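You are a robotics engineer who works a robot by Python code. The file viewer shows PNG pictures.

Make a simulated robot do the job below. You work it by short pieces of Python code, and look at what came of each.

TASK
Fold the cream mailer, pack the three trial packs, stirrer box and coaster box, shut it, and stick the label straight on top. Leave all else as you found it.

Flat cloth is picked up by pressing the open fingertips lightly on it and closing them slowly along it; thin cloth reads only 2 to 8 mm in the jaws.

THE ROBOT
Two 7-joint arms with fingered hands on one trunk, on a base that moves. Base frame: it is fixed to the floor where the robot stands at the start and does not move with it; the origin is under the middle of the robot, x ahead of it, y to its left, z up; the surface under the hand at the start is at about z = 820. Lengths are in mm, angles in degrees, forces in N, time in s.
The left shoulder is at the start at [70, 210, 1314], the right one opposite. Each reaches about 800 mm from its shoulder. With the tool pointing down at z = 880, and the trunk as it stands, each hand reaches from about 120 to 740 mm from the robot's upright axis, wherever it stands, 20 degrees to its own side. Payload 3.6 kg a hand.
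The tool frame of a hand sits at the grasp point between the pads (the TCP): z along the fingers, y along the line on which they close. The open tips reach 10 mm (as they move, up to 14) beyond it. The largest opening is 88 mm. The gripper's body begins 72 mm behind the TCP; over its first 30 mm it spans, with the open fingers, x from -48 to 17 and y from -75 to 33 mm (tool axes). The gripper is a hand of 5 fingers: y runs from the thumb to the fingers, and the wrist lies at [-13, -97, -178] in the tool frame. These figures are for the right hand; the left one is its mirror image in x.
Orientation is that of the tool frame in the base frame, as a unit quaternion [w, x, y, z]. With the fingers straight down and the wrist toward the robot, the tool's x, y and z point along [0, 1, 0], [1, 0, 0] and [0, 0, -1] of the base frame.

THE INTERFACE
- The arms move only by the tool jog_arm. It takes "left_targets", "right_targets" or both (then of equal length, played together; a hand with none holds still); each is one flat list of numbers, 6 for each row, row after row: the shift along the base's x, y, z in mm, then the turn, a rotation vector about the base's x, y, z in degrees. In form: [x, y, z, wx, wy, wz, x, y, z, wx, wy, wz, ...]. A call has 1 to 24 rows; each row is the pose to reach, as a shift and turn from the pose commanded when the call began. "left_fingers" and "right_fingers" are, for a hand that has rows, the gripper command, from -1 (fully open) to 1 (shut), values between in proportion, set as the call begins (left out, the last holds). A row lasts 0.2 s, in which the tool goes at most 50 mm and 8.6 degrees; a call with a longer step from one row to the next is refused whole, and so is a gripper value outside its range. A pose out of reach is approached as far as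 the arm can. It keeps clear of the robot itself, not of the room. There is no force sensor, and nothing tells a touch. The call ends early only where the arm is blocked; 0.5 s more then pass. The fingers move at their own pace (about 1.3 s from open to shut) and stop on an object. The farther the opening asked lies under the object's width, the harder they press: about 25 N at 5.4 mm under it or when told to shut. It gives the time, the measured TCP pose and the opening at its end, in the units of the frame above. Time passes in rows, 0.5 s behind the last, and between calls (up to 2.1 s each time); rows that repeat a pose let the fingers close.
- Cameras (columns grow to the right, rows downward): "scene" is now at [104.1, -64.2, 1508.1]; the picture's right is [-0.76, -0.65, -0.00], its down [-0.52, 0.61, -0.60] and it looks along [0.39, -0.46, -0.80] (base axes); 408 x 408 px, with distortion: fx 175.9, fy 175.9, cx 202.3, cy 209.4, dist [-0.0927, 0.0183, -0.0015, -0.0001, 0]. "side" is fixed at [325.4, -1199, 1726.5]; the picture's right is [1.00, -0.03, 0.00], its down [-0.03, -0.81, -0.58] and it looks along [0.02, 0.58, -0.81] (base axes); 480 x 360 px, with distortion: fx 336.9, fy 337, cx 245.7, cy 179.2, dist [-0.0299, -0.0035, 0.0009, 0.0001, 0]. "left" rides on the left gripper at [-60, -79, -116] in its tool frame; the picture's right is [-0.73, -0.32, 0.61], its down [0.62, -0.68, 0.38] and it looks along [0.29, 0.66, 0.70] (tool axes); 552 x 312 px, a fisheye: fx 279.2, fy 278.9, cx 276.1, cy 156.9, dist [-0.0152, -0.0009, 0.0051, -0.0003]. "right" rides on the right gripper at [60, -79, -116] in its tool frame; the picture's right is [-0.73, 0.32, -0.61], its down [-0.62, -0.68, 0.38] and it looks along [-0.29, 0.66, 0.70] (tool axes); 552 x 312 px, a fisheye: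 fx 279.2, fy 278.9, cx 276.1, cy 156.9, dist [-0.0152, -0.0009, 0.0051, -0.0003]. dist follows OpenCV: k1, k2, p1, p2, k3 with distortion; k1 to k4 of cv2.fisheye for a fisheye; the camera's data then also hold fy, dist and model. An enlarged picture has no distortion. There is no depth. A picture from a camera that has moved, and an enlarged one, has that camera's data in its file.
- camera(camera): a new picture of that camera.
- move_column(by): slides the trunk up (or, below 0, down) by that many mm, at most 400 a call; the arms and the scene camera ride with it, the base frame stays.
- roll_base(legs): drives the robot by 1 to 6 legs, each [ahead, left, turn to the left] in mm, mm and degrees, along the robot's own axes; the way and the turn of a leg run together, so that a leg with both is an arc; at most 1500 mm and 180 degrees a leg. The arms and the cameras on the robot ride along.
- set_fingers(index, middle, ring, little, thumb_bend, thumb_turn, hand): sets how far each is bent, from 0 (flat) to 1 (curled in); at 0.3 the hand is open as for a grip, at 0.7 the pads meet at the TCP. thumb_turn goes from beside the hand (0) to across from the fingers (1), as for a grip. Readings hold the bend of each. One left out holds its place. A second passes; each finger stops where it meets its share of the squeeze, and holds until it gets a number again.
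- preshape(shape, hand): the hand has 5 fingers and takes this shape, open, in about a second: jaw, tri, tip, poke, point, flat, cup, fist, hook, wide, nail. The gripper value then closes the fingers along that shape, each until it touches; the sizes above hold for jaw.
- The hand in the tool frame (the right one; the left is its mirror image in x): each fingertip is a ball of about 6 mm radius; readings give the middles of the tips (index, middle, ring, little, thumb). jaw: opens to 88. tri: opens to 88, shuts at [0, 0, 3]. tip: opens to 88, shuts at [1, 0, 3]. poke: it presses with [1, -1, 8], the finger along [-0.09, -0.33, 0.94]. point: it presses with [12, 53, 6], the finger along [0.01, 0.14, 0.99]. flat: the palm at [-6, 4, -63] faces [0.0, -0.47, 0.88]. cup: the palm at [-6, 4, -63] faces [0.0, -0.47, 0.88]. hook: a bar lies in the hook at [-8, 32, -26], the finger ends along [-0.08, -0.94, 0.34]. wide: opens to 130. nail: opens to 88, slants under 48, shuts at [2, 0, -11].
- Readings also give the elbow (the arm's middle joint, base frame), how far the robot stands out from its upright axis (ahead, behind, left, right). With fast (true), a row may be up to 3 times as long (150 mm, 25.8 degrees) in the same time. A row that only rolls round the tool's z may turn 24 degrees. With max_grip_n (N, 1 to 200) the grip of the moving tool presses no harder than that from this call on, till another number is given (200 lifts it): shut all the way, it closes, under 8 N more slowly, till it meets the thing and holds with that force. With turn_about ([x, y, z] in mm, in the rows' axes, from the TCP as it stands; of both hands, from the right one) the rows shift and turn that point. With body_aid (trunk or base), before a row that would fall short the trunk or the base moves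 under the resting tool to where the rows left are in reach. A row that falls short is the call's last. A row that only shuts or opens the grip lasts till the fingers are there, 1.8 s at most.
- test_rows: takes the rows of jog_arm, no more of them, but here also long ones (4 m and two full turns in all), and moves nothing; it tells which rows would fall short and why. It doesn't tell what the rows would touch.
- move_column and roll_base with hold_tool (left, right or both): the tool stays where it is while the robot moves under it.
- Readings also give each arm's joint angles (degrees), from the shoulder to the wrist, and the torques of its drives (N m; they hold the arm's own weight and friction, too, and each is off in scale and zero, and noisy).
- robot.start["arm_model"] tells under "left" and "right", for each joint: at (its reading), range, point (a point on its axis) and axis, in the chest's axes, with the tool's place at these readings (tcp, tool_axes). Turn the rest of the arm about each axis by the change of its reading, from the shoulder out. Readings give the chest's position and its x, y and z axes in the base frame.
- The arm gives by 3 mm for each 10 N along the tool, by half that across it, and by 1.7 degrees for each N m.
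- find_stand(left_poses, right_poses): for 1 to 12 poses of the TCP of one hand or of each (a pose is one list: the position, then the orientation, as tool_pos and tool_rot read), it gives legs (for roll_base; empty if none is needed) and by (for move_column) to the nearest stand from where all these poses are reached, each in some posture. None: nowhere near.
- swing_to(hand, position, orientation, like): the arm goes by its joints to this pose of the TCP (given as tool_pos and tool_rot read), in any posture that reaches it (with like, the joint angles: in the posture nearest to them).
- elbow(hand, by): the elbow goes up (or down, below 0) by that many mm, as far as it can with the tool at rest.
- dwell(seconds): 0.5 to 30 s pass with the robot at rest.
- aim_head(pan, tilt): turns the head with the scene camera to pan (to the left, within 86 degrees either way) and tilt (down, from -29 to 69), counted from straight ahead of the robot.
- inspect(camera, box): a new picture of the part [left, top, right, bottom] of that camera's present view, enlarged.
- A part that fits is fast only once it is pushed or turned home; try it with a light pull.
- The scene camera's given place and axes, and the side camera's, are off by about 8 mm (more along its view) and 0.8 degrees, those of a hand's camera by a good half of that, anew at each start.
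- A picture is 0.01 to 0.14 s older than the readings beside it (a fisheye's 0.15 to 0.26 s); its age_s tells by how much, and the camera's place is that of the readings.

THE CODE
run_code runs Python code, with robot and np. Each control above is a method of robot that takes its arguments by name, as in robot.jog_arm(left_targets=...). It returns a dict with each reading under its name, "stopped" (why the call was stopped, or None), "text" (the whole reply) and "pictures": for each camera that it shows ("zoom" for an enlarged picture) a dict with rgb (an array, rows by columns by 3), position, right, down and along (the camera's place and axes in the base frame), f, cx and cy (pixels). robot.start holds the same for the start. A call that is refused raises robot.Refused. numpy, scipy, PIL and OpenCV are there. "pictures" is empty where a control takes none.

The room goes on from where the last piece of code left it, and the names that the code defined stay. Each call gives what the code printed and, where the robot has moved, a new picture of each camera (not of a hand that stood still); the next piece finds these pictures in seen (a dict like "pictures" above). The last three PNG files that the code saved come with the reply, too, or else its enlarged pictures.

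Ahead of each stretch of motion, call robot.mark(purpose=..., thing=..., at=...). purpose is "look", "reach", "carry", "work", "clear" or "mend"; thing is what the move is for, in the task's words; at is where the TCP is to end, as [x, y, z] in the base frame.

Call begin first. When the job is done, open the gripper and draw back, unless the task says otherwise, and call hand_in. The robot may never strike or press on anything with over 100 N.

Request:
begin()

```text
The code runs in /workdir/runs/start0.
t: 0.0
left_tool_pos: [469.3, -67.2, 1004.4]
left_tool_rot: [-0.001, 0.707, 0.707, 0.0]
left_width: 87.8
left_shape: jaw
left_bend: [0.3, 0.3, 0.3, 0.3, 0.3, 0.97]
left_fingertips: [[-4.8, 49.4, 2.5], [9.0, 49.8, 2.6], [23.8, 49.7, -0.2], [35.9, 48.1, -15.5], [0.1, -49.7, 1.3]]
left_joint angles: [83.5, 8.1, -107.5, 102.3, 42.1, -80.8, 105.3]
left_joint torques: [15.67, -0.04, 4.69, 0.4, -0.4, 0.06, 0.02]
left_elbow: [375.6, 223.8, 1269.2]
right_tool_pos: [215.8, -644.1, 1019.7]
right_tool_rot: [-0.001, 0.707, 0.707, 0.0]
right_width: 87.7
right_shape: jaw
right_bend: [0.3, 0.3, 0.3, 0.3, 0.3, 0.97]
right_fingertips: [[5.2, 49.7, 1.7], [-9.3, 50.2, 2.1], [-23.2, 50.1, -0.2], [-35.8, 47.3, -15.4], [0.6, -49.3, 0.5]]
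right_joint angles: [-50.7, 43.5, 68.3, 90.6, 88.0, -69.9, -45.3]
right_joint torques: [-1.83, 9.1, 8.49, 2.09, 0.28, 0.39, 0.0]
right_elbow: [-80.2, -440.0, 1176.2]
trunk travel left (down, up): [-850.0, 90.0]
robot x, y, heading: [1.0, -2.3, -0.2]
stands out: [533.0, 267.0, 284.0, 709.0]
chest position: [2.5, -2.5, 1314.0]
chest axes: [[1.0, 0.0, -0.0014], [0.0, 1.0, 0.002], [0.0014, -0.002, 1.0]]
head pan, tilt: [-49.7, 53.2]
at 0 s; pictures: scene, right, left, side
```

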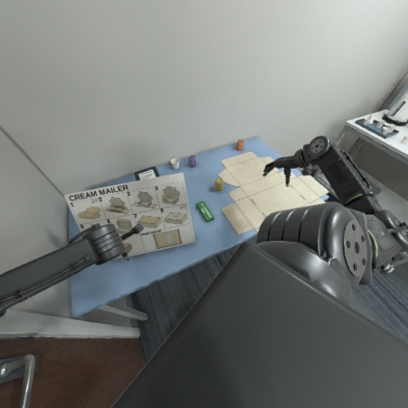

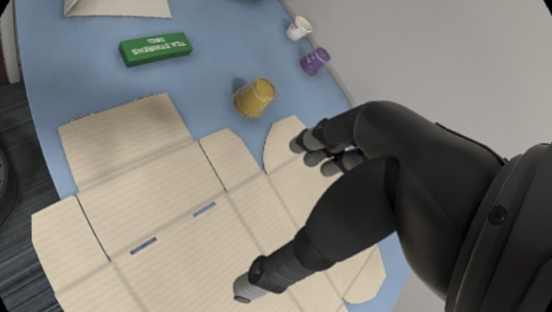

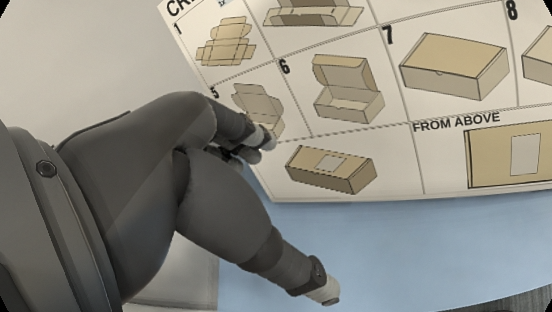

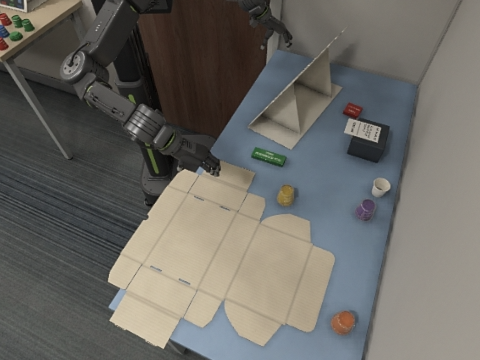

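```python
from PIL import Image
import numpy as np
print(robot.start.keys())
for k,p in robot.start['pictures'].items():
    print(k,{a:(b if a!='rgb' else b.shape) for a,b in p.items()})
def save(p,n,s=1):
    im=Image.fromarray(p['rgb'] if isinstance(p,dict) else p)
    if s!=1: im=im.resize((int(im.width*s),int(im.height*s)),Image.LANCZOS)
    im.save(n)
r=robot.inspect(camera='scene',box=[60,165,200,270]); z1=r['pictures']['zoom']; save(z1,'a.png'); print(z1['rgb'].shape, r['text'])
r=robot.inspect(camera='scene',box=[60,175,135,235]); save(r['pictures']['zoom'],'b.png')
r=robot.inspect(camera='scene',box=[120,170,195,230]); save(r['pictures']['zoom'],'c.png')
print(robot.start['arm_model'])
```

```text
dict_keys(['stopped', 'text', 't', 'left_tool_pos', 'left_tool_rot', 'left_width', 'left_shape', 'left_bend', 'left_fingertips', 'left_joint angles', 'left_joint torques', 'left_elbow', 'right_tool_pos', 'right_tool_rot', 'right_width', 'right_shape', 'right_bend', 'right_fingertips', 'right_joint angles', 'right_joint torques', 'right_elbow', 'trunk travel left (down, up)', 'robot x, y, heading', 'stands out', 'chest position', 'chest axes', 'head pan, tilt', 'pictures', 'arm_model'])
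scene {'position': array([ 104.1,  -64.2, 1508.1]), 'right': array([-7.627e-01, -6.468e-01, -2.000e-04]), 'down': array([-0.5188,  0.6119, -0.597 ]), 'along': array([ 0.3863, -0.4553, -0.8022]), 'f': 175.9, 'cx': 202.3, 'cy': 209.4, 'fy': 175.9, 'dist': array([-0.0927,  0.0183, -0.0015, -0.0001,  0.    ]), 'model': 'radial', 'age_s': 0.043, 'rgb': (408, 408, 3)}
right {'position': array([ 136.5, -585.3, 1136.8]), 'right': array([ 0.3231, -0.7281,  0.6046]), 'down': array([-0.6822, -0.622 , -0.3843]), 'along': array([ 0.6558, -0.2882, -0.6977]), 'f': 279.2, 'cx': 276.1, 'cy': 156.9, 'fy': 278.9, 'dist': array([-0.0152, -0.0009,  0.0051, -0.0003]), 'model': 'fisheye', 'age_s': 0.224, 'rgb': (312, 552, 3)}
left {'position': array([ 388.9, -126.3, 1120.2]), 'right': array([-0.3232, -0.7257, -0.6075]), 'down': array([-0.6813,  0.6239, -0.3829]), 'along': array([ 0.6568,  0.2901, -0.696 ]), 'f': 279.2, 'cx': 276.1, 'cy': 156.9, 'fy': 278.9, 'dist': array([-0.0152, -0.0009,  0.0051, -0.0003]), 'model': 'fisheye', 'age_s': 0.223, 'rgb': (312, 552, 3)}
side {'position': array([  325.4, -1199. ,  1726.5]), 'right': array([ 0.9995, -0.0327,  0.    ]), 'down': array([-0.0266, -0.8129, -0.5818]), 'along': array([ 0.0191,  0.5815, -0.8133]), 'f': 336.9, 'cx': 245.7, 'cy': 179.2, 'fy': 337.0, 'dist': array([-0.0299, -0.0035,  0.0009,  0.0001,  0.    ]), 'model': 'radial', 'age_s': 0.033, 'rgb': (360, 480, 3)}
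(408, 408, 3) 2.71 times; it has an f, cx and cy of its own
{'left': {'at': [83.48, 8.14, -107.51, 102.28, 42.08, -80.81, 105.28], 'range': [[-66.0, 170.0], [-23.0, 147.0], [-147.0, 147.0], [2.0, 144.0], [-164.0, 164.0], [-81.0, 81.0], [-172.0, 172.0]], 'point': [[68.1, 145.0, 0.0], [68.1, 212.9, -0.2], [158.6, 225.9, -10.4], [372.8, 228.8, -43.4], [391.0, 138.1, -74.7], [369.0, -50.6, -130.5], [402.2, -50.8, -174.3]], 'axis': [[0.0, -1.0, 0.002], [0.1122, 0.002, 0.9937], [-0.9837, -0.1414, 0.1113], [-0.1493, 0.2959, -0.9435], [0.1111, 0.9531, 0.2814], [-0.7693, 0.2617, -0.5828], [-0.6033, 0.0025, 0.7975]], 'slides': [False, False, False, False, False, False, False], 'tcp': [466.3, -63.8, -308.1], 'tool_axes': [[0.0001, 1.0, -0.003], [1.0, -0.0001, 0.0019], [0.0019, -0.003, -1.0]]}, 'right': {'at': [-50.73, 43.49, 68.33, 90.6, 88.0, -69.87, -45.27], 'range': [[-66.0, 170.0], [-23.0, 147.0], [-147.0, 147.0], [2.0, 144.0], [-164.0, 164.0], [-81.0, 81.0], [-172.0, 172.0]], 'point': [[68.1, -139.7, 0.5], [68.1, -207.7, 0.7], [16.5, -271.1, -41.6], [-82.8, -438.7, -136.5], [-30.4, -521.1, -138.1], [115.0, -653.1, -113.1], [148.2, -653.2, -156.9]], 'axis': [[0.0, -1.0, 0.002], [-0.6341, 0.0015, 0.7732], [-0.561, -0.6891, -0.4587], [-0.3928, -0.2661, 0.8803], [0.7346, -0.6667, 0.1262], [-0.5666, -0.705, -0.4264], [0.6032, -0.0025, -0.7976]], 'slides': [False, False, False, False, False, False, False], 'tcp': [212.2, -641.1, -290.8], 'tool_axes': [[0.0001, 1.0, -0.003], [1.0, -0.0001, 0.0018], [0.0018, -0.003, -1.0]]}}
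at 0 s; pictures: a.png, b.png, c.png
```

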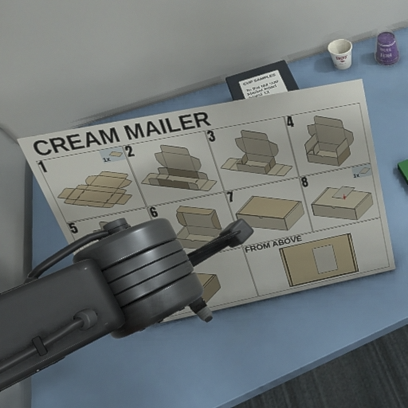

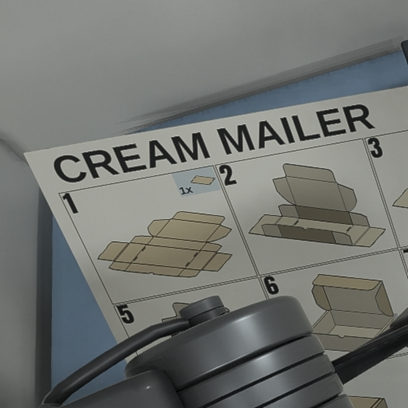

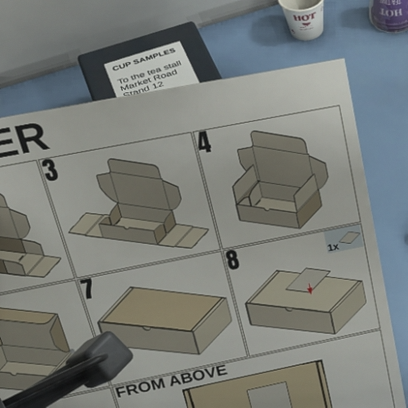

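```python
def zoom(cam,box,n=None,s=2):
    p=robot.inspect(camera=cam,box=[int(b) for b in box])['pictures']['zoom']
    if n: save(p,n,s)
    return p
zoom('scene',[70,185,135,228],'a.png',2.4)
zoom('scene',[120,175,185,225],'b.png',2.4)
zoom('left',[150,0,552,210],'c.png',2)
```

```text
at 0 s; pictures: a.png, b.png, c.png
```

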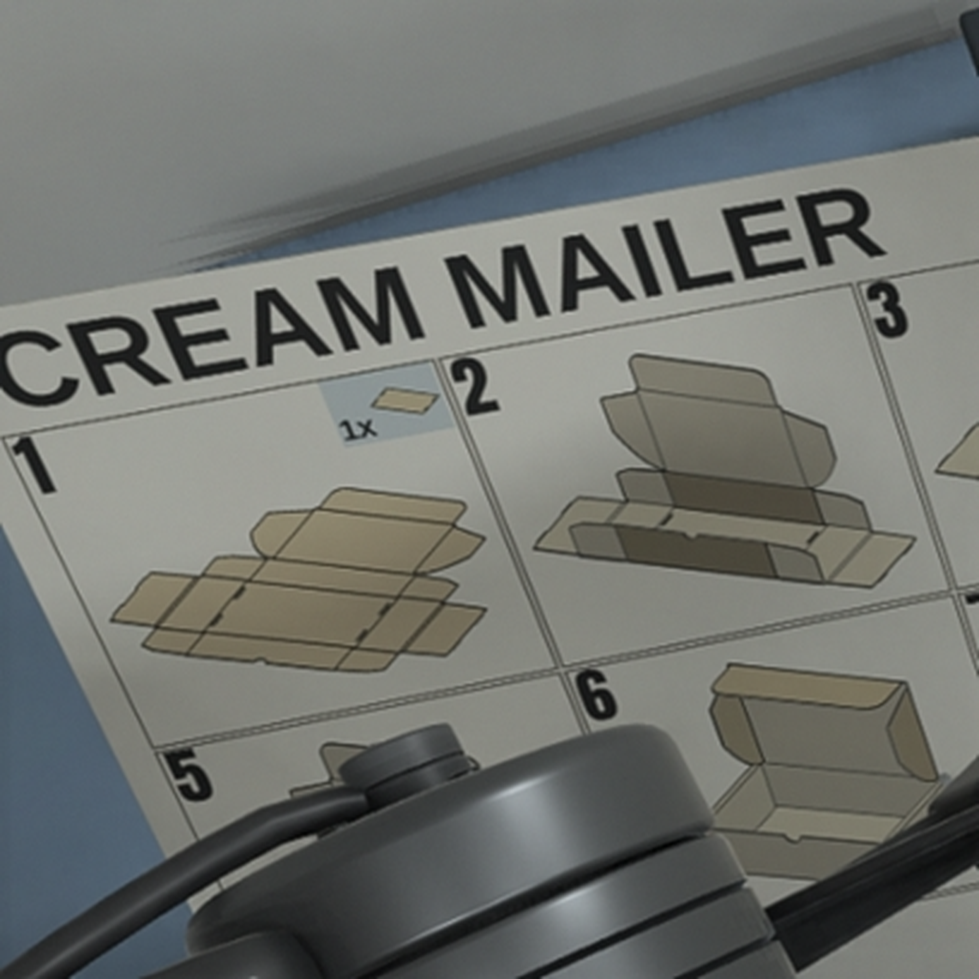

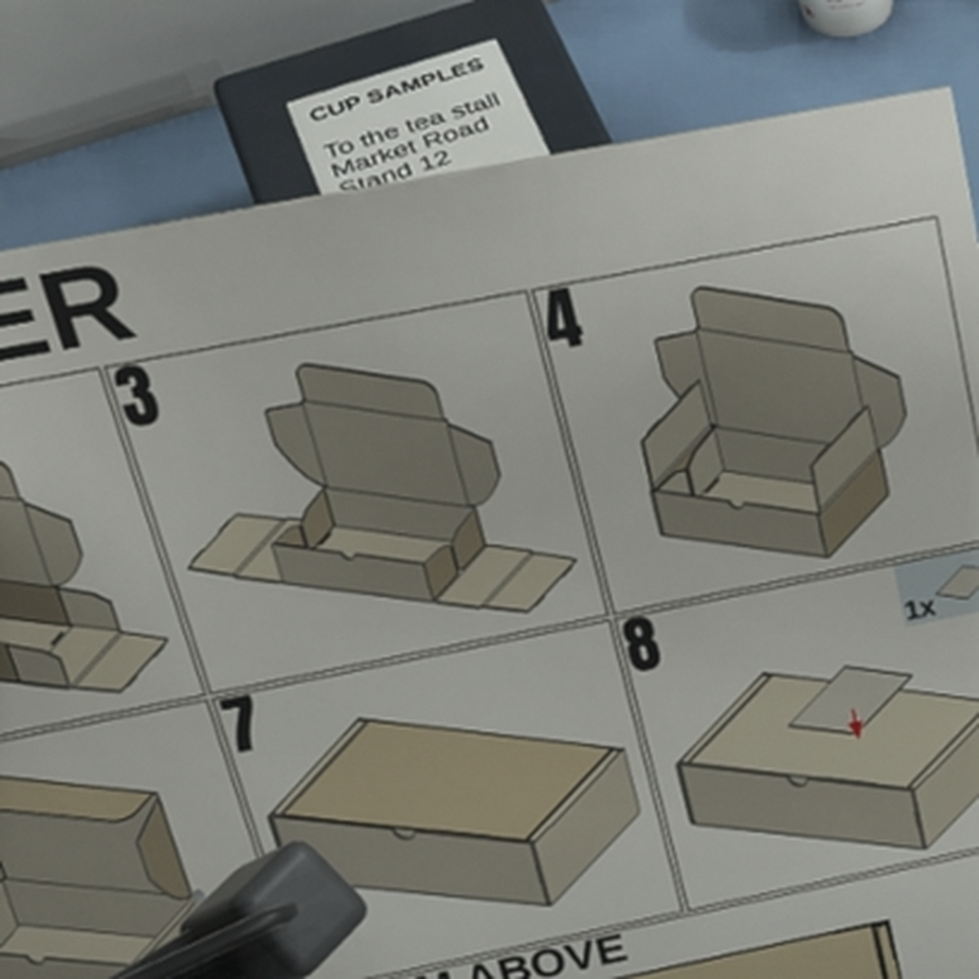

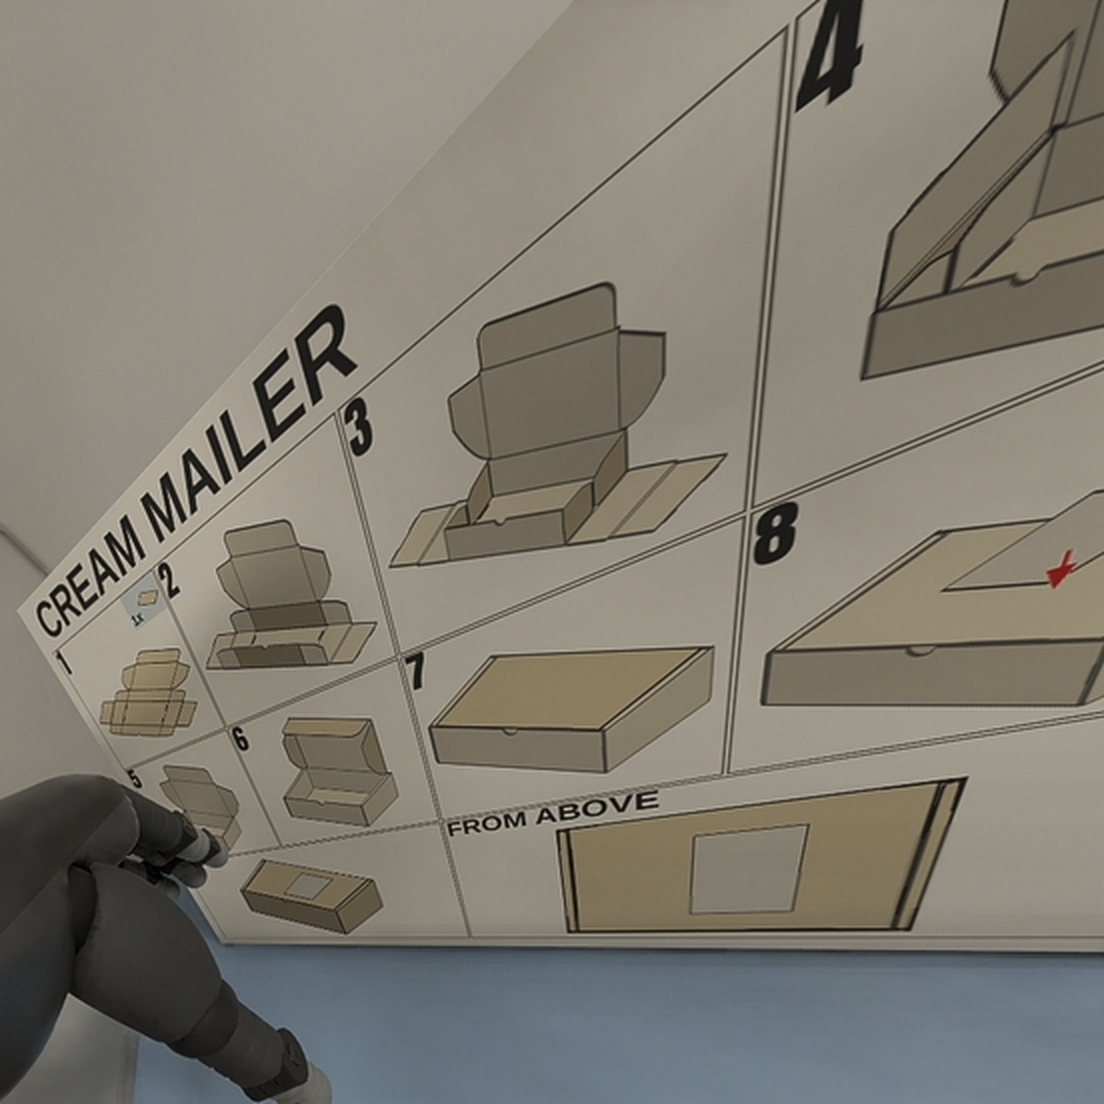

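```python
zs1=zoom('side',[100,150,350,355],'a.png',2.4)
zs2=zoom('side',[240,70,420,230],'b.png',2.4)
zs3=zoom('side',[240,180,420,355],'c.png',2.4)
```

```text
at 0 s; pictures: a.png, b.png, c.png
```

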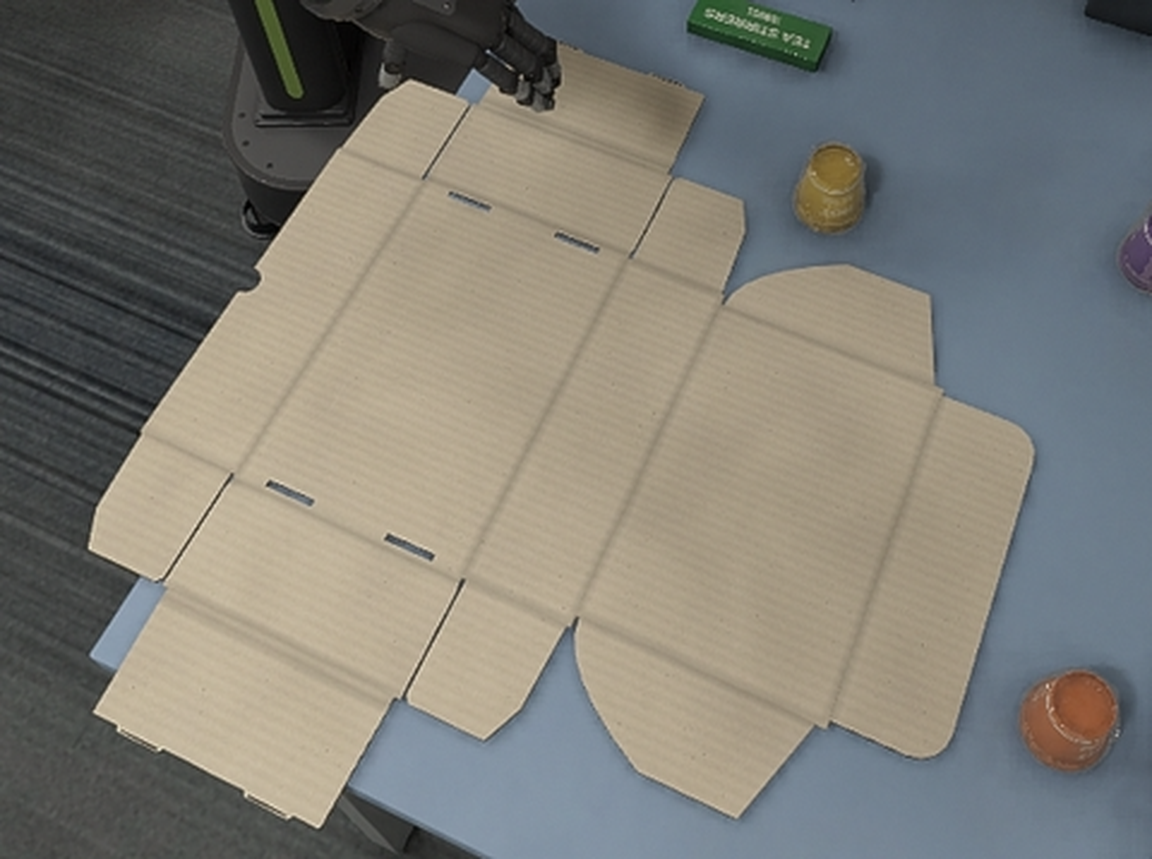

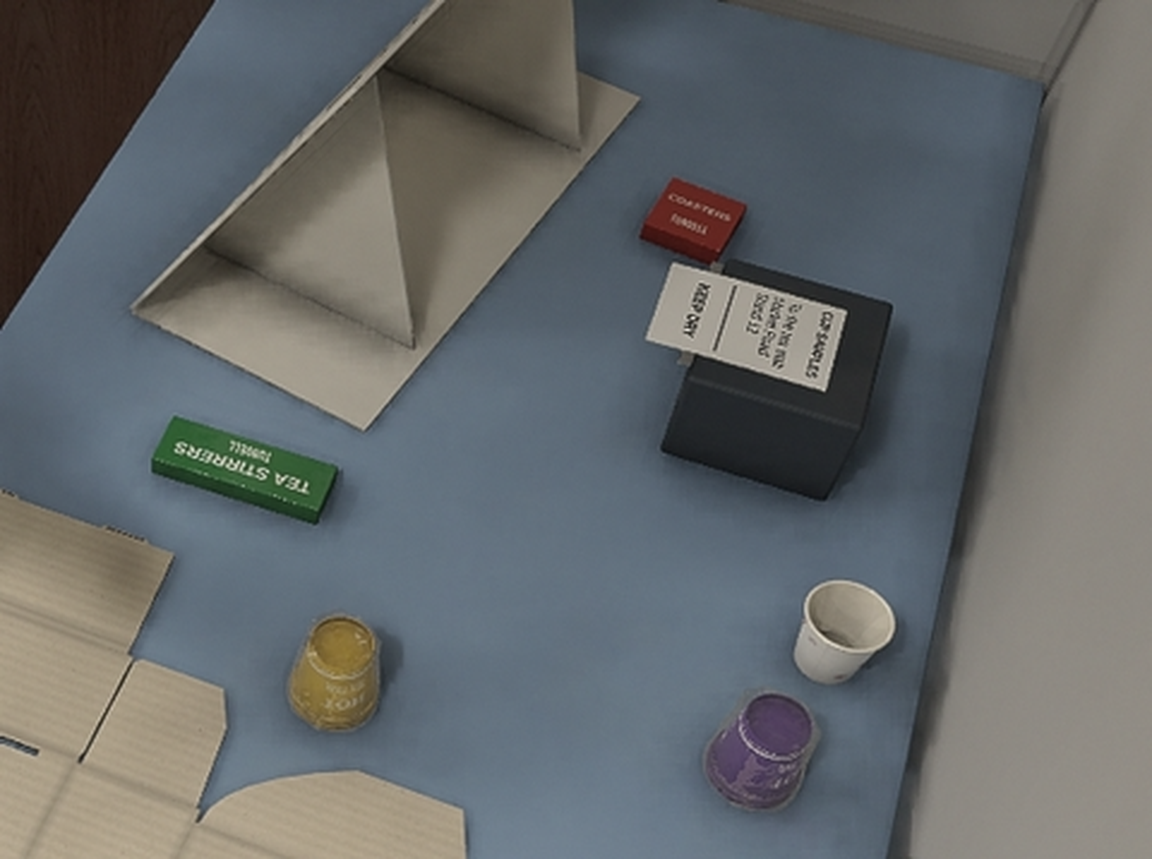

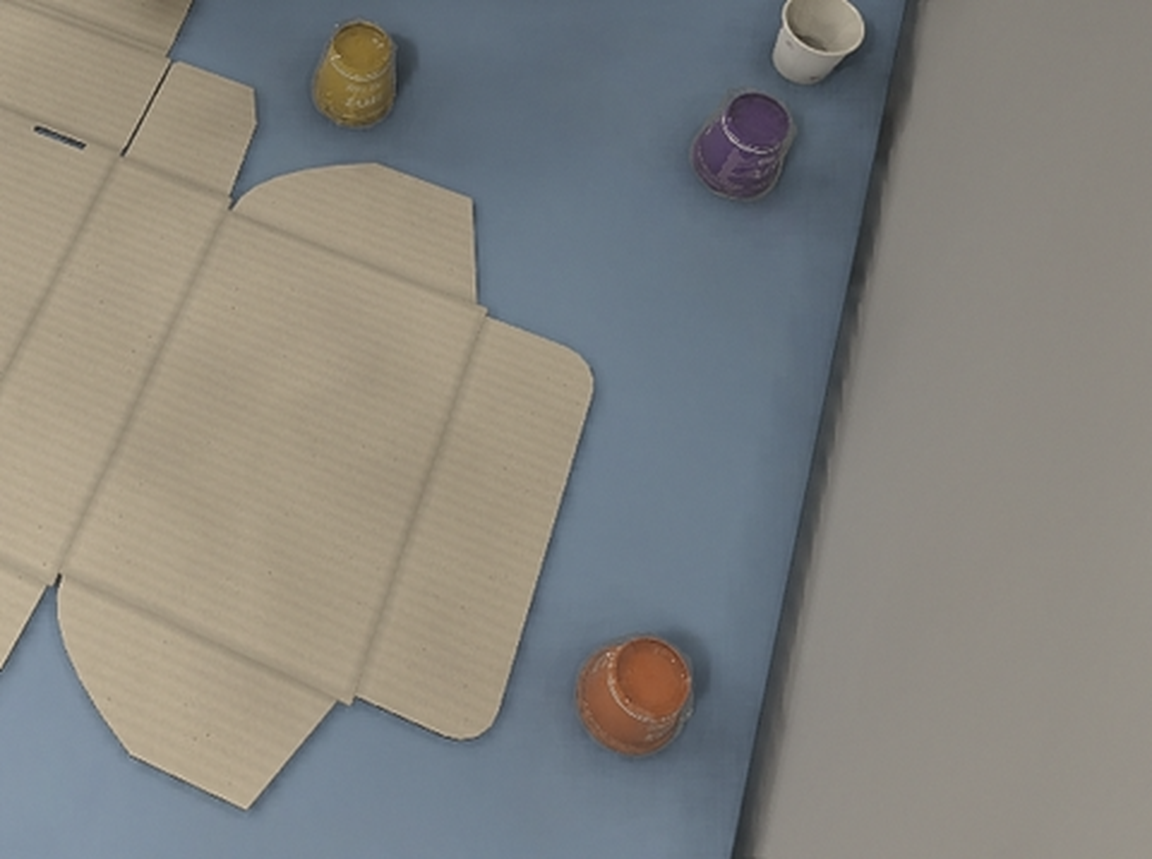

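```python
import cv2
from PIL import ImageDraw
def Kd(p):
    K=np.array([[p['f'],0,p['cx']],[0,p.get('fy',p['f']),p['cy']],[0,0,1.]])
    return K,p.get('dist',None),p.get('model',None)
def Rcam(p): return np.array([p['right'],p['down'],p['along']],float).T
def ray(p,u,v):
    K,d,m=Kd(p)
    pt=np.array([[[u,v]]],float)
    if d is None or m is None: x=((u-K[0,2])/K[0,0],(v-K[1,2])/K[1,1])
    elif m=='fisheye': x=cv2.fisheye.undistortPoints(pt,K,np.array(d,float))[0,0]
    else: x=cv2.undistortPointsIter(pt,K,np.array(d,float),None,None,(3,100,1e-9))[0,0]
    r=Rcam(p)@np.array([x[0],x[1],1.]); return r/np.linalg.norm(r)
def hit(p,u,v,z=820):
    r=ray(p,u,v); o=np.array(p['position'],float); return o+r*(z-o[2])/r[2]
def proj(p,P):
    P=np.atleast_2d(np.array(P,float)); c=(P-p['position'])@np.linalg.inv(Rcam(p)).T
    K,d,m=Kd(p)
    if d is None or m is None:
        x=c[:,:2]/c[:,2:]
    elif m=='fisheye':
        r=np.hypot(c[:,0],c[:,1])+1e-12; th=np.arctan2(r,c[:,2]); t2=th*th
        td=th*(1+d[0]*t2+d[1]*t2**2+d[2]*t2**3+d[3]*t2**4); x=c[:,:2]*(td/r)[:,None]
    else:
        x=c[:,:2]/c[:,2:]; r2=(x**2).sum(1); k=1+d[0]*r2+d[1]*r2**2+d[4]*r2**3
        x=np.stack([x[:,0]*k+2*d[2]*x[:,0]*x[:,1]+d[3]*(r2+2*x[:,0]**2), x[:,1]*k+d[2]*(r2+2*x[:,1]**2)+2*d[3]*x[:,0]*x[:,1]],1)
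    uv=x*[K[0,0],K[1,1]]+[K[0,2],K[1,2]]
    uv[c[:,2]<=0]=-1e4
    return uv
def tri(obs):
    A=np.zeros((3,3)); b=np.zeros(3); L=[]
    for p,u,v in obs:
        r=ray(p,u,v); M=np.eye(3)-np.outer(r,r); A+=M; b+=M@p['position']; L.append((M,p['position']))
    X=np.linalg.solve(A,b); return X,[round(float(np.linalg.norm(M@(X-o))),1) for M,o in L]
print({k:v for k,v in zs1.items() if k!='rgb'})
side=robot.start['pictures']['side']; scene=robot.start['pictures']['scene']; rc=robot.start['pictures']['right']
s=2.4
pts=dict(FL=(427,178),BL=(631,257),BR=(463,579),FR=(233,475),HL=(724,303),HR=(574,621),TL=(942,393),TR=(829,726),fwL=(340,149),fwR=(142,432),
 sRf=(97,713),sRb=(319,828),sLb=(704,94),tabc=(91,655),tab2=(480,858),tab3=(474,72))
for k,(u,v) in pts.items(): print(k,hit(zs1,(u+.5)/s-.5,(v+.5)/s-.5,822).round(1))
for uv in [(276,51),(417,86),(110,306),(365,359)]: print(hit(side,*uv).round())
# triangulate
print(tri([(zs1,427/s,178/s),(rc,110,261)]))
print(tri([(zs1,631/s,257/s),(rc,226,191)]))
print(tri([(zs1,724/s,303/s),(rc,266,173)]))
print(tri([(zs1,704/s,94/s),(rc,166,93)]))
```

```text
{'position': array([  325.4, -1199. ,  1726.5]), 'right': array([ 0.9995, -0.0327,  0.    ]), 'down': array([-0.0266, -0.8129, -0.5818]), 'along': array([ 0.0191,  0.5815, -0.8133]), 'f': 581.8, 'cx': 276.5, 'cy': 50.7, 'age_s': 0.033}
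FL [ 161.2 -599.2  822. ]
BL [ 317.8 -674.7  822. ]
BR [ 204.9 -910.2  822. ]
FR [  46.3 -835.1  822. ]
HL [ 384.8 -715.5  822. ]
HR [ 276.6 -939.2  822. ]
TL [ 533.2 -791.3  822. ]
TR [  432.  -1006.8   822. ]
fwL [  91.1 -569.7  822. ]
fwR [ -20.8 -802.1  822. ]
sRf [ -14.6 -984.7  822. ]
sRb [  128.1 -1053.    822. ]
sLb [ 379.6 -525.2  822. ]
tabc [ -25.3 -950.1  822. ]
tab2 [  222.9 -1071.7   822. ]
tab3 [ 192.8 -496.6  822. ]
[509. 166. 820.]
[1079.  -95.  820.]
[ -23. -948.  820.]
[  617. -1094.   820.]
(array([ 162.36463959, -596.41040424,  817.63931348]), [1.5, 1.5])
(array([ 321.21396696, -672.63223536,  822.04515315]), [3.8, 3.8])
(array([ 388.38314531, -713.23812605,  822.59747022]), [4.1, 4.1])
(array([ 381.86488863, -524.56578023,  825.45694237]), [3.6, 3.6])
at 0 s; pictures: none, as the robot has not moved
```

```python
def topmap(pics,org,ang,xr,yr,z=822,res=1.0,grid=50,name='a.png',ret=False):
    # image: up = +a axis, left = +b axis
    a=np.array([np.cos(np.radians(ang)),np.sin(np.radians(ang)),0]); b=np.array([-a[1],a[0],0])
    A=np.arange(xr[1],xr[0],-res); B=np.arange(yr[1],yr[0],-res)
    AA,BB=np.meshgrid(A,B,indexing='ij')
    P=np.array([org[0],org[1],z])+AA.reshape(-1,1)*a+BB.reshape(-1,1)*b
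    out=np.zeros((len(A),len(B),3),np.uint8)
    for p in pics:
        uv=proj(p,P).astype(np.float32).reshape(len(A),len(B),2)
        h,w=p['rgb'].shape[:2]
        im=cv2.remap(p['rgb'],uv[...,0],uv[...,1],cv2.INTER_CUBIC)
        m=(uv[...,0]>1)&(uv[...,0]<w-2)&(uv[...,1]>1)&(uv[...,1]<h-2); out[m]=im[m]
    if ret: return out
    im=Image.fromarray(out); d=ImageDraw.Draw(im,'RGBA')
    if grid:
        for x in np.arange(np.ceil(xr[0]/grid)*grid,xr[1],grid):
            v=(xr[1]-x)/res; d.line([(0,v),(im.width,v)],fill=(255,0,0,50)); d.text((2,v),'%d'%x,fill=(255,255,0,255))
        for y in np.arange(np.ceil(yr[0]/grid)*grid,yr[1],grid):
            u=(yr[1]-y)/res; d.line([(u,0),(u,im.height)],fill=(255,0,0,50)); d.text((u+1,2),'%d'%y,fill=(255,255,0,255))
    im.save(name)
O=(182.5,-754.8)
topmap([side,zs1,zs2,zs3],O,-25.5,(-300,700),(-450,1100),res=1.2,name='a.png')
topmap([side,zs1],O,-25.5,(-200,450),(-330,330),res=0.6,name='b.png')
```

```text
at 0 s; pictures: a.png, b.png
```

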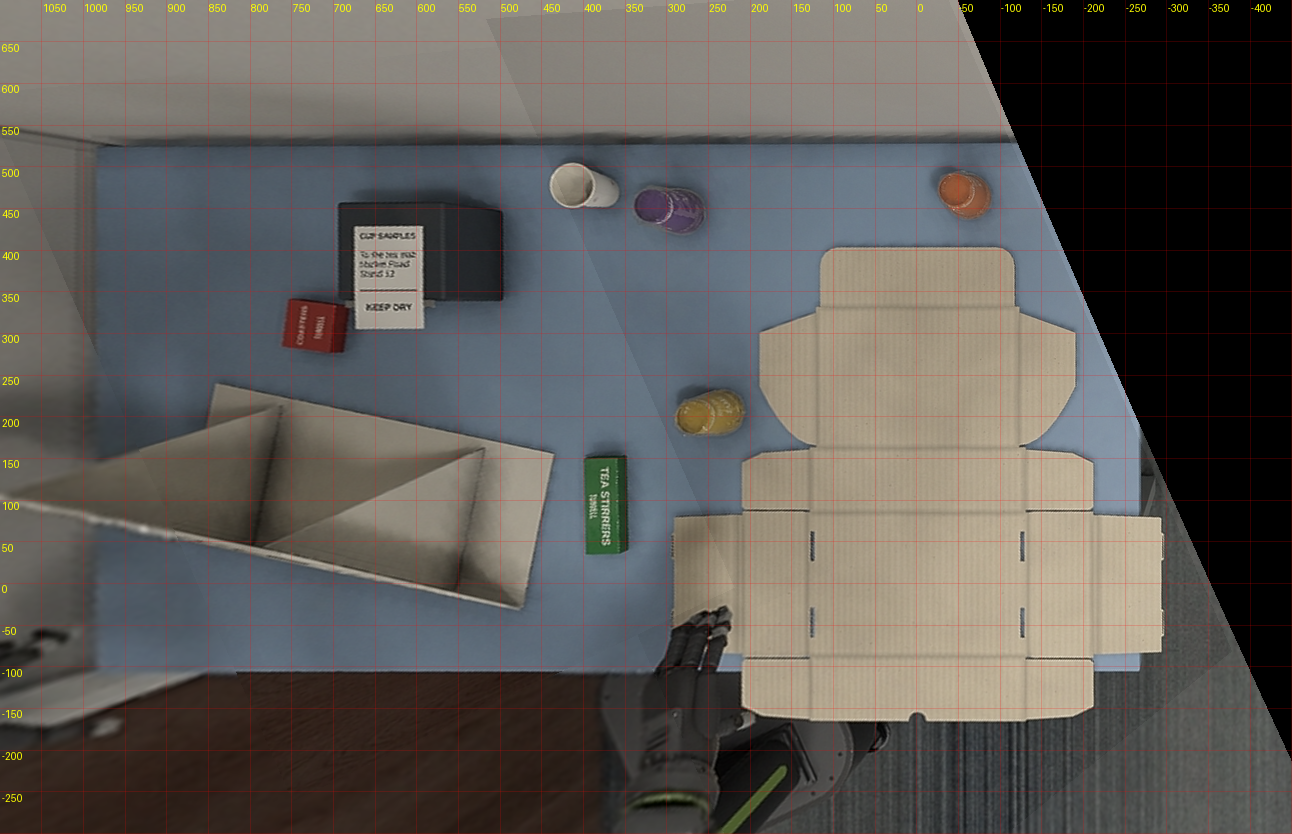

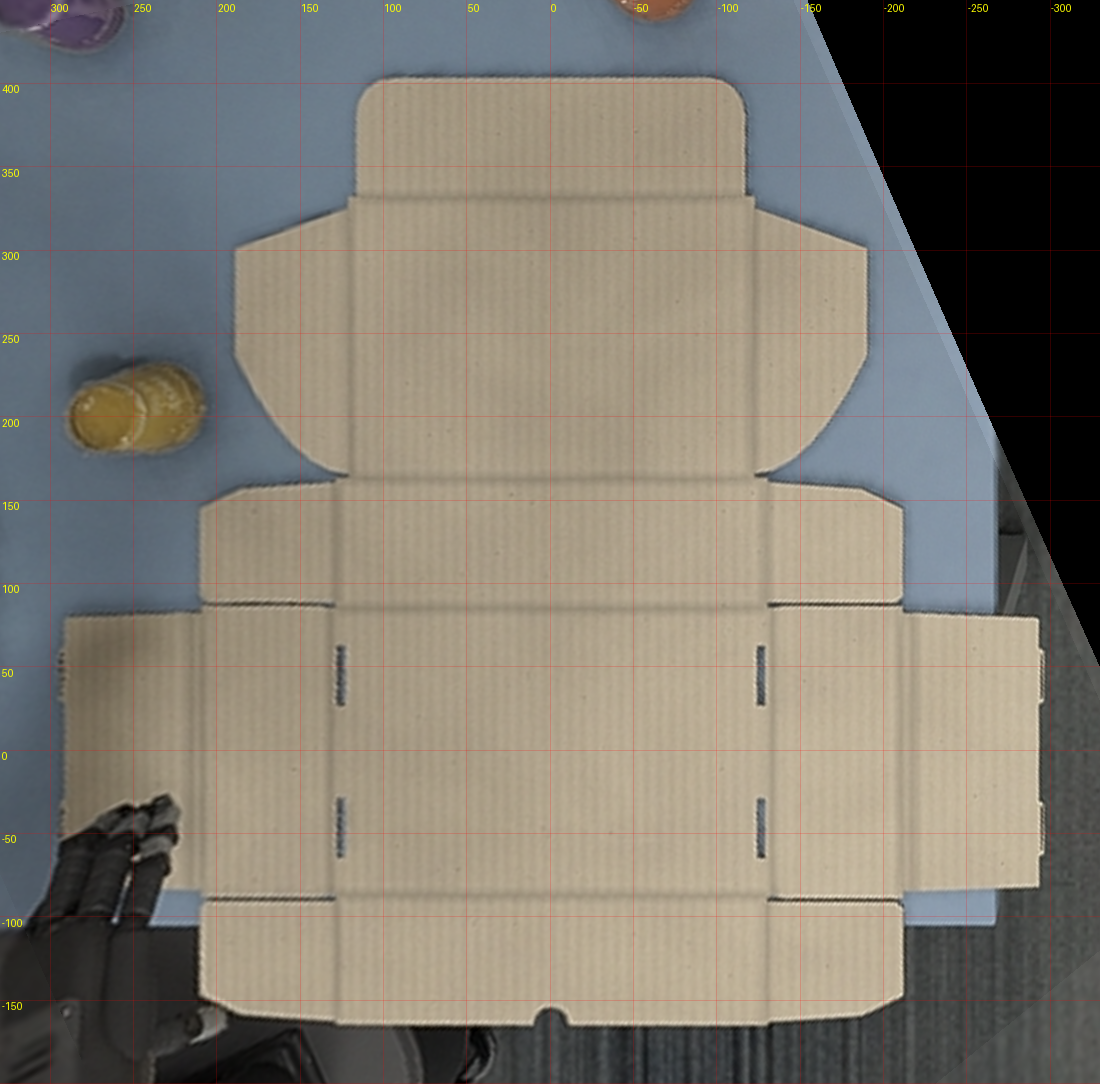

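```python
ANG=-25.5
from scipy.spatial.transform import Rotation as Rot
RT=Rot.from_euler('z',ANG,degrees=True).as_matrix(); OT=np.array([O[0],O[1],0])
def T2B(p): return np.array(p,float)@RT.T+OT
def B2T(p): return (np.array(p,float)-OT)@RT
for uv in [(347,122),(408,157),(385,110)]:
    print([B2T(hit(scene,*uv,z)).round() for z in (750,820)])
for uv in [(70,158),(83,0),(0,58),(150,205),(143,190)]:
    print([B2T(hit(side,*uv,z)).round() for z in (0,750)])
zoom('side',[110,90,240,190],'a.png',2.4)
zoom('scene',[250,120,408,280],'b.png',2.4)
zoom('side',[220,0,330,80],'c.png',2)
```

```text
[array([  532., -1353.,   750.]), array([  449., -1174.,   820.])]
[array([  -56., -1351.,   750.]), array([  -84., -1172.,   820.])]
[array([  569., -2086.,   750.]), array([  483., -1839.,   820.])]
[array([-1317.,   483.,     0.]), array([-606.,  126.,  750.])]
[array([-2663.,  2226.,     0.]), array([-1367.,  1111.,   750.])]
[array([-2672.,  1127.,     0.]), array([-1372.,   490.,   750.])]
[array([-624.,  389.,    0.]), array([-214.,   72.,  750.])]
[array([-723.,  463.,    0.]), array([-270.,  114.,  750.])]
at 0 s; pictures: a.png, b.png, c.png
```

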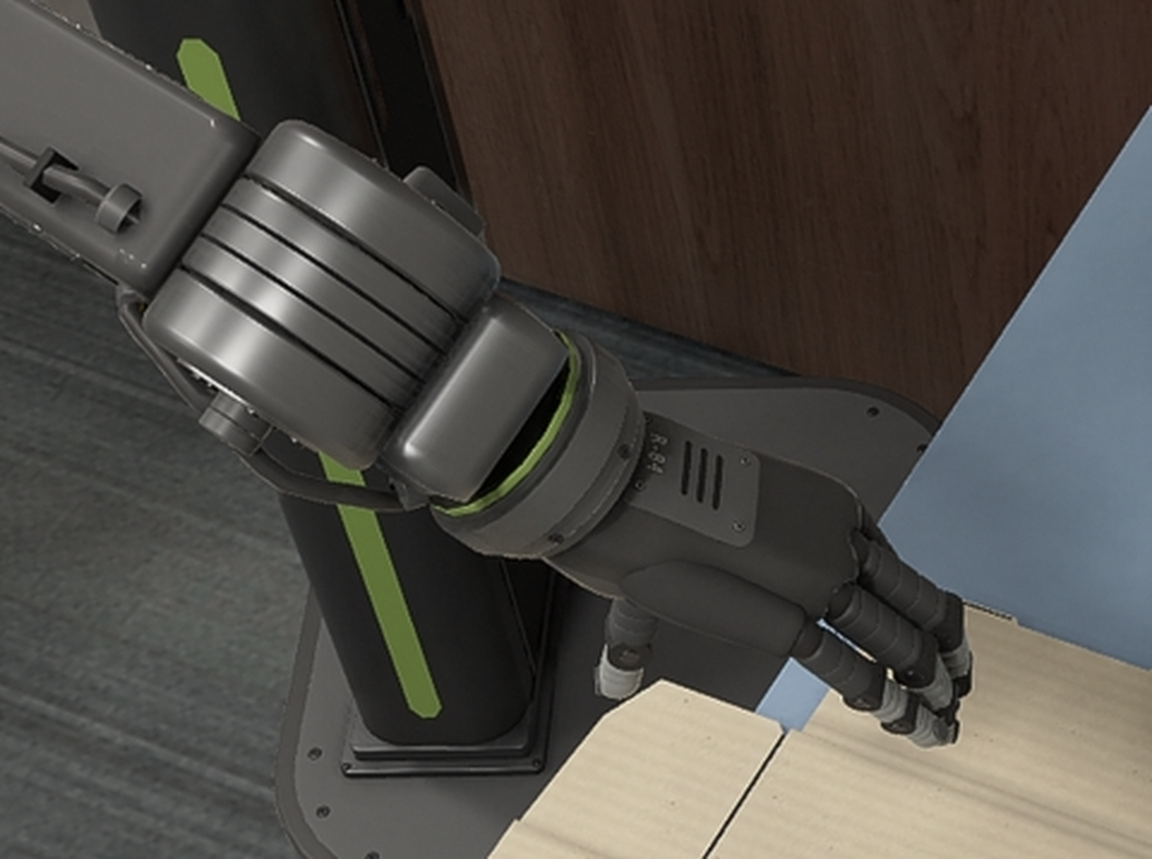

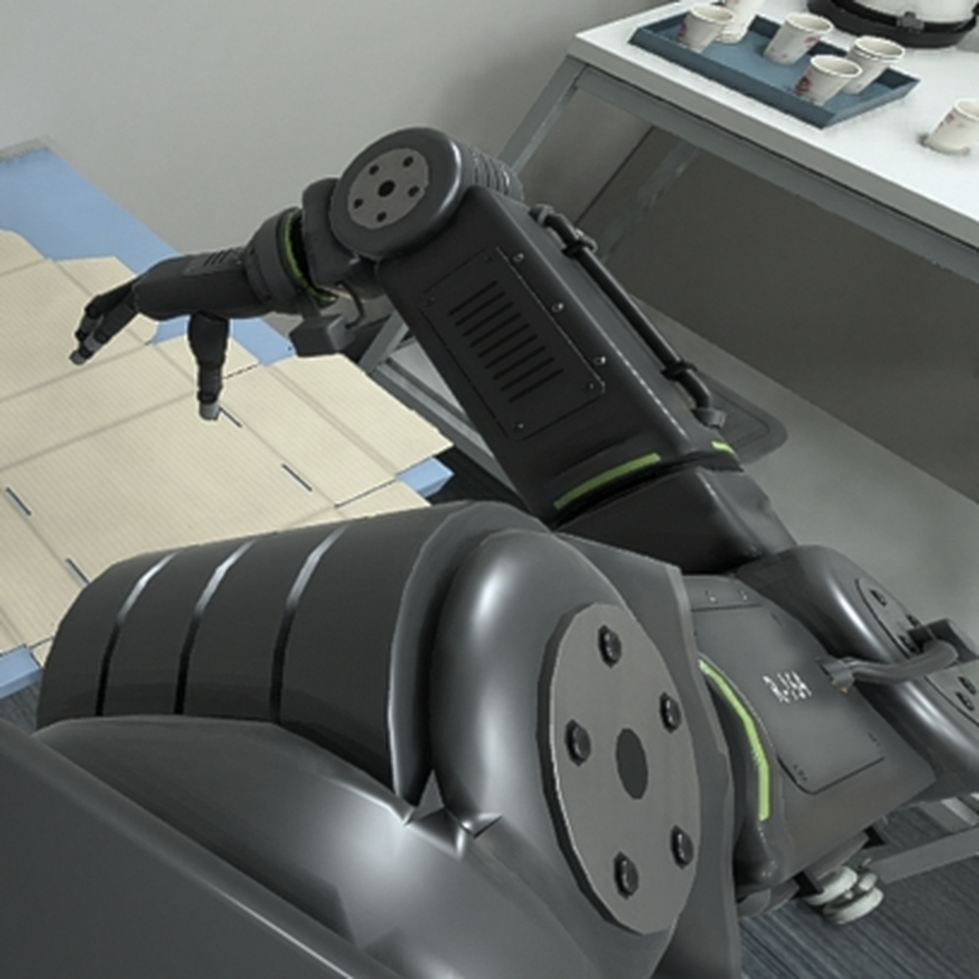

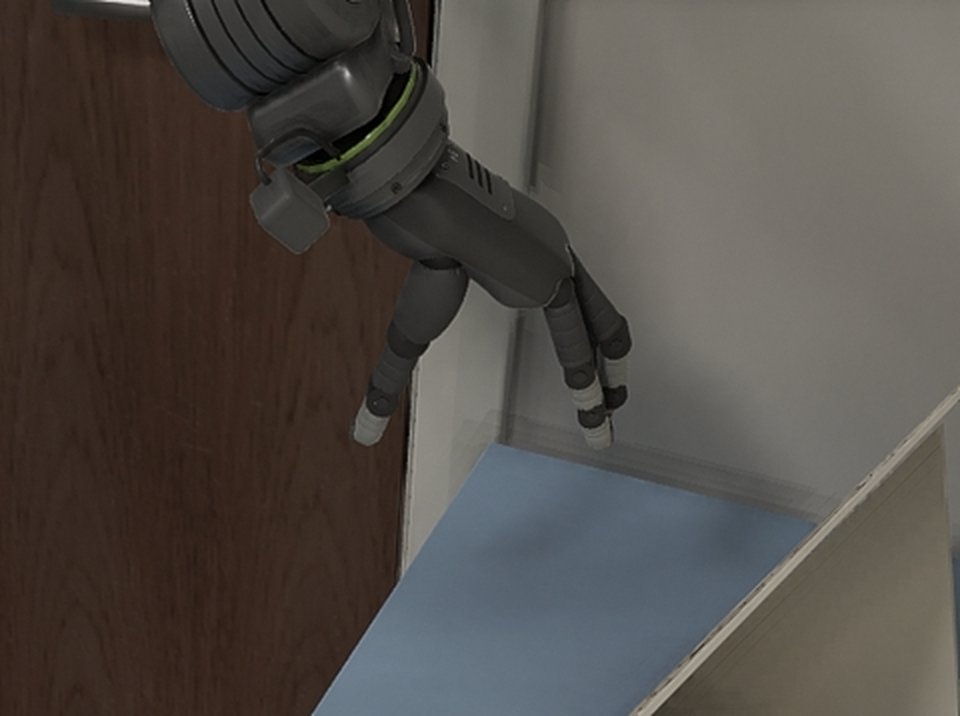

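```python
from scipy.optimize import least_squares
AM=robot.start['arm_model']
def q2R(q): return Rot.from_quat([q[1],q[2],q[3],q[0]]).as_matrix()
def R2q(R): q=Rot.from_matrix(R).as_quat(); return [q[3],q[0],q[1],q[2]]
def rv(v): return Rot.from_rotvec(np.radians(v)).as_matrix()
def fk(h,q):
    m=AM[h]; R=np.eye(3); t=np.zeros(3); pts=[]
    for i in range(7):
        ax=np.array(m['axis'][i]); ax=ax/np.linalg.norm(ax); p=np.array(m['point'][i])
        pts.append(R@p+t)
        Ri=cv2.Rodrigues(ax*np.radians(q[i]-m['at'][i]))[0]
        t=R@(p-Ri@p)+t; R=R@Ri
    return R@np.array(m['tcp'])+t, R@np.array(m['tool_axes']).T, np.array(pts)
S=dict(robot.start)
for h in ('left','right'):
    p,R,pts=fk(h,S[h+'_joint angles']); print(h,((pts-p)@R).round())
def rectify(p,org,e1,e2,r1,r2,res=0.4,grid=20,name='a.png'):
    A=np.arange(r1[0],r1[1],res); B=np.arange(r2[0],r2[1],res)
    AA,BB=np.meshgrid(A,B)
    P=np.array(org)+AA.reshape(-1,1)*e1+BB.reshape(-1,1)*e2
    uv=proj(p,P).astype(np.float32).reshape(len(B),len(A),2)
    im=Image.fromarray(cv2.remap(p['rgb'],uv[...,0],uv[...,1],cv2.INTER_CUBIC)); d=ImageDraw.Draw(im,'RGBA')
    for x in np.arange(np.ceil(r1[0]/grid)*grid,r1[1],grid):
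        u=(x-r1[0])/res; d.line([(u,0),(u,im.height)],fill=(255,0,0,60)); d.text((u+1,2),'%d'%x,fill=(255,255,0,255))
    for y in np.arange(np.ceil(r2[0]/grid)*grid,r2[1],grid):
        v=(y-r2[0])/res; d.line([(0,v),(im.width,v)],fill=(255,0,0,60)); d.text((2,v),'%d'%y,fill=(255,255,0,255))
    im.save(name)
zl=zoom('side',[220,0,330,80])
R=q2R(S['left_tool_rot']); P=np.array(S['left_tool_pos'])
rectify(zl,P,R[:,1],R[:,2],(-180,120),(-240,40),name='a.png')
zr=zoom('scene',[255,125,345,200])
R=q2R(S['right_tool_rot']); P=np.array(S['right_tool_pos'])
rectify(zr,P,R[:,1],R[:,2],(-180,120),(-240,40),name='b.png')
```

```text
left [[ 208. -398. -309.]
 [ 276. -398. -309.]
 [ 289. -307. -299.]
 [ 292.  -93. -266.]
 [ 201.  -75. -234.]
 [  13.  -97. -178.]
 [  13.  -64. -134.]]
right [[ 501. -143. -293.]
 [ 433. -143. -293.]
 [ 369. -195. -251.]
 [ 202. -295. -155.]
 [ 120. -242. -153.]
 [ -13.  -97. -178.]
 [ -13.  -64. -134.]]
at 0 s; pictures: a.png, b.png
```

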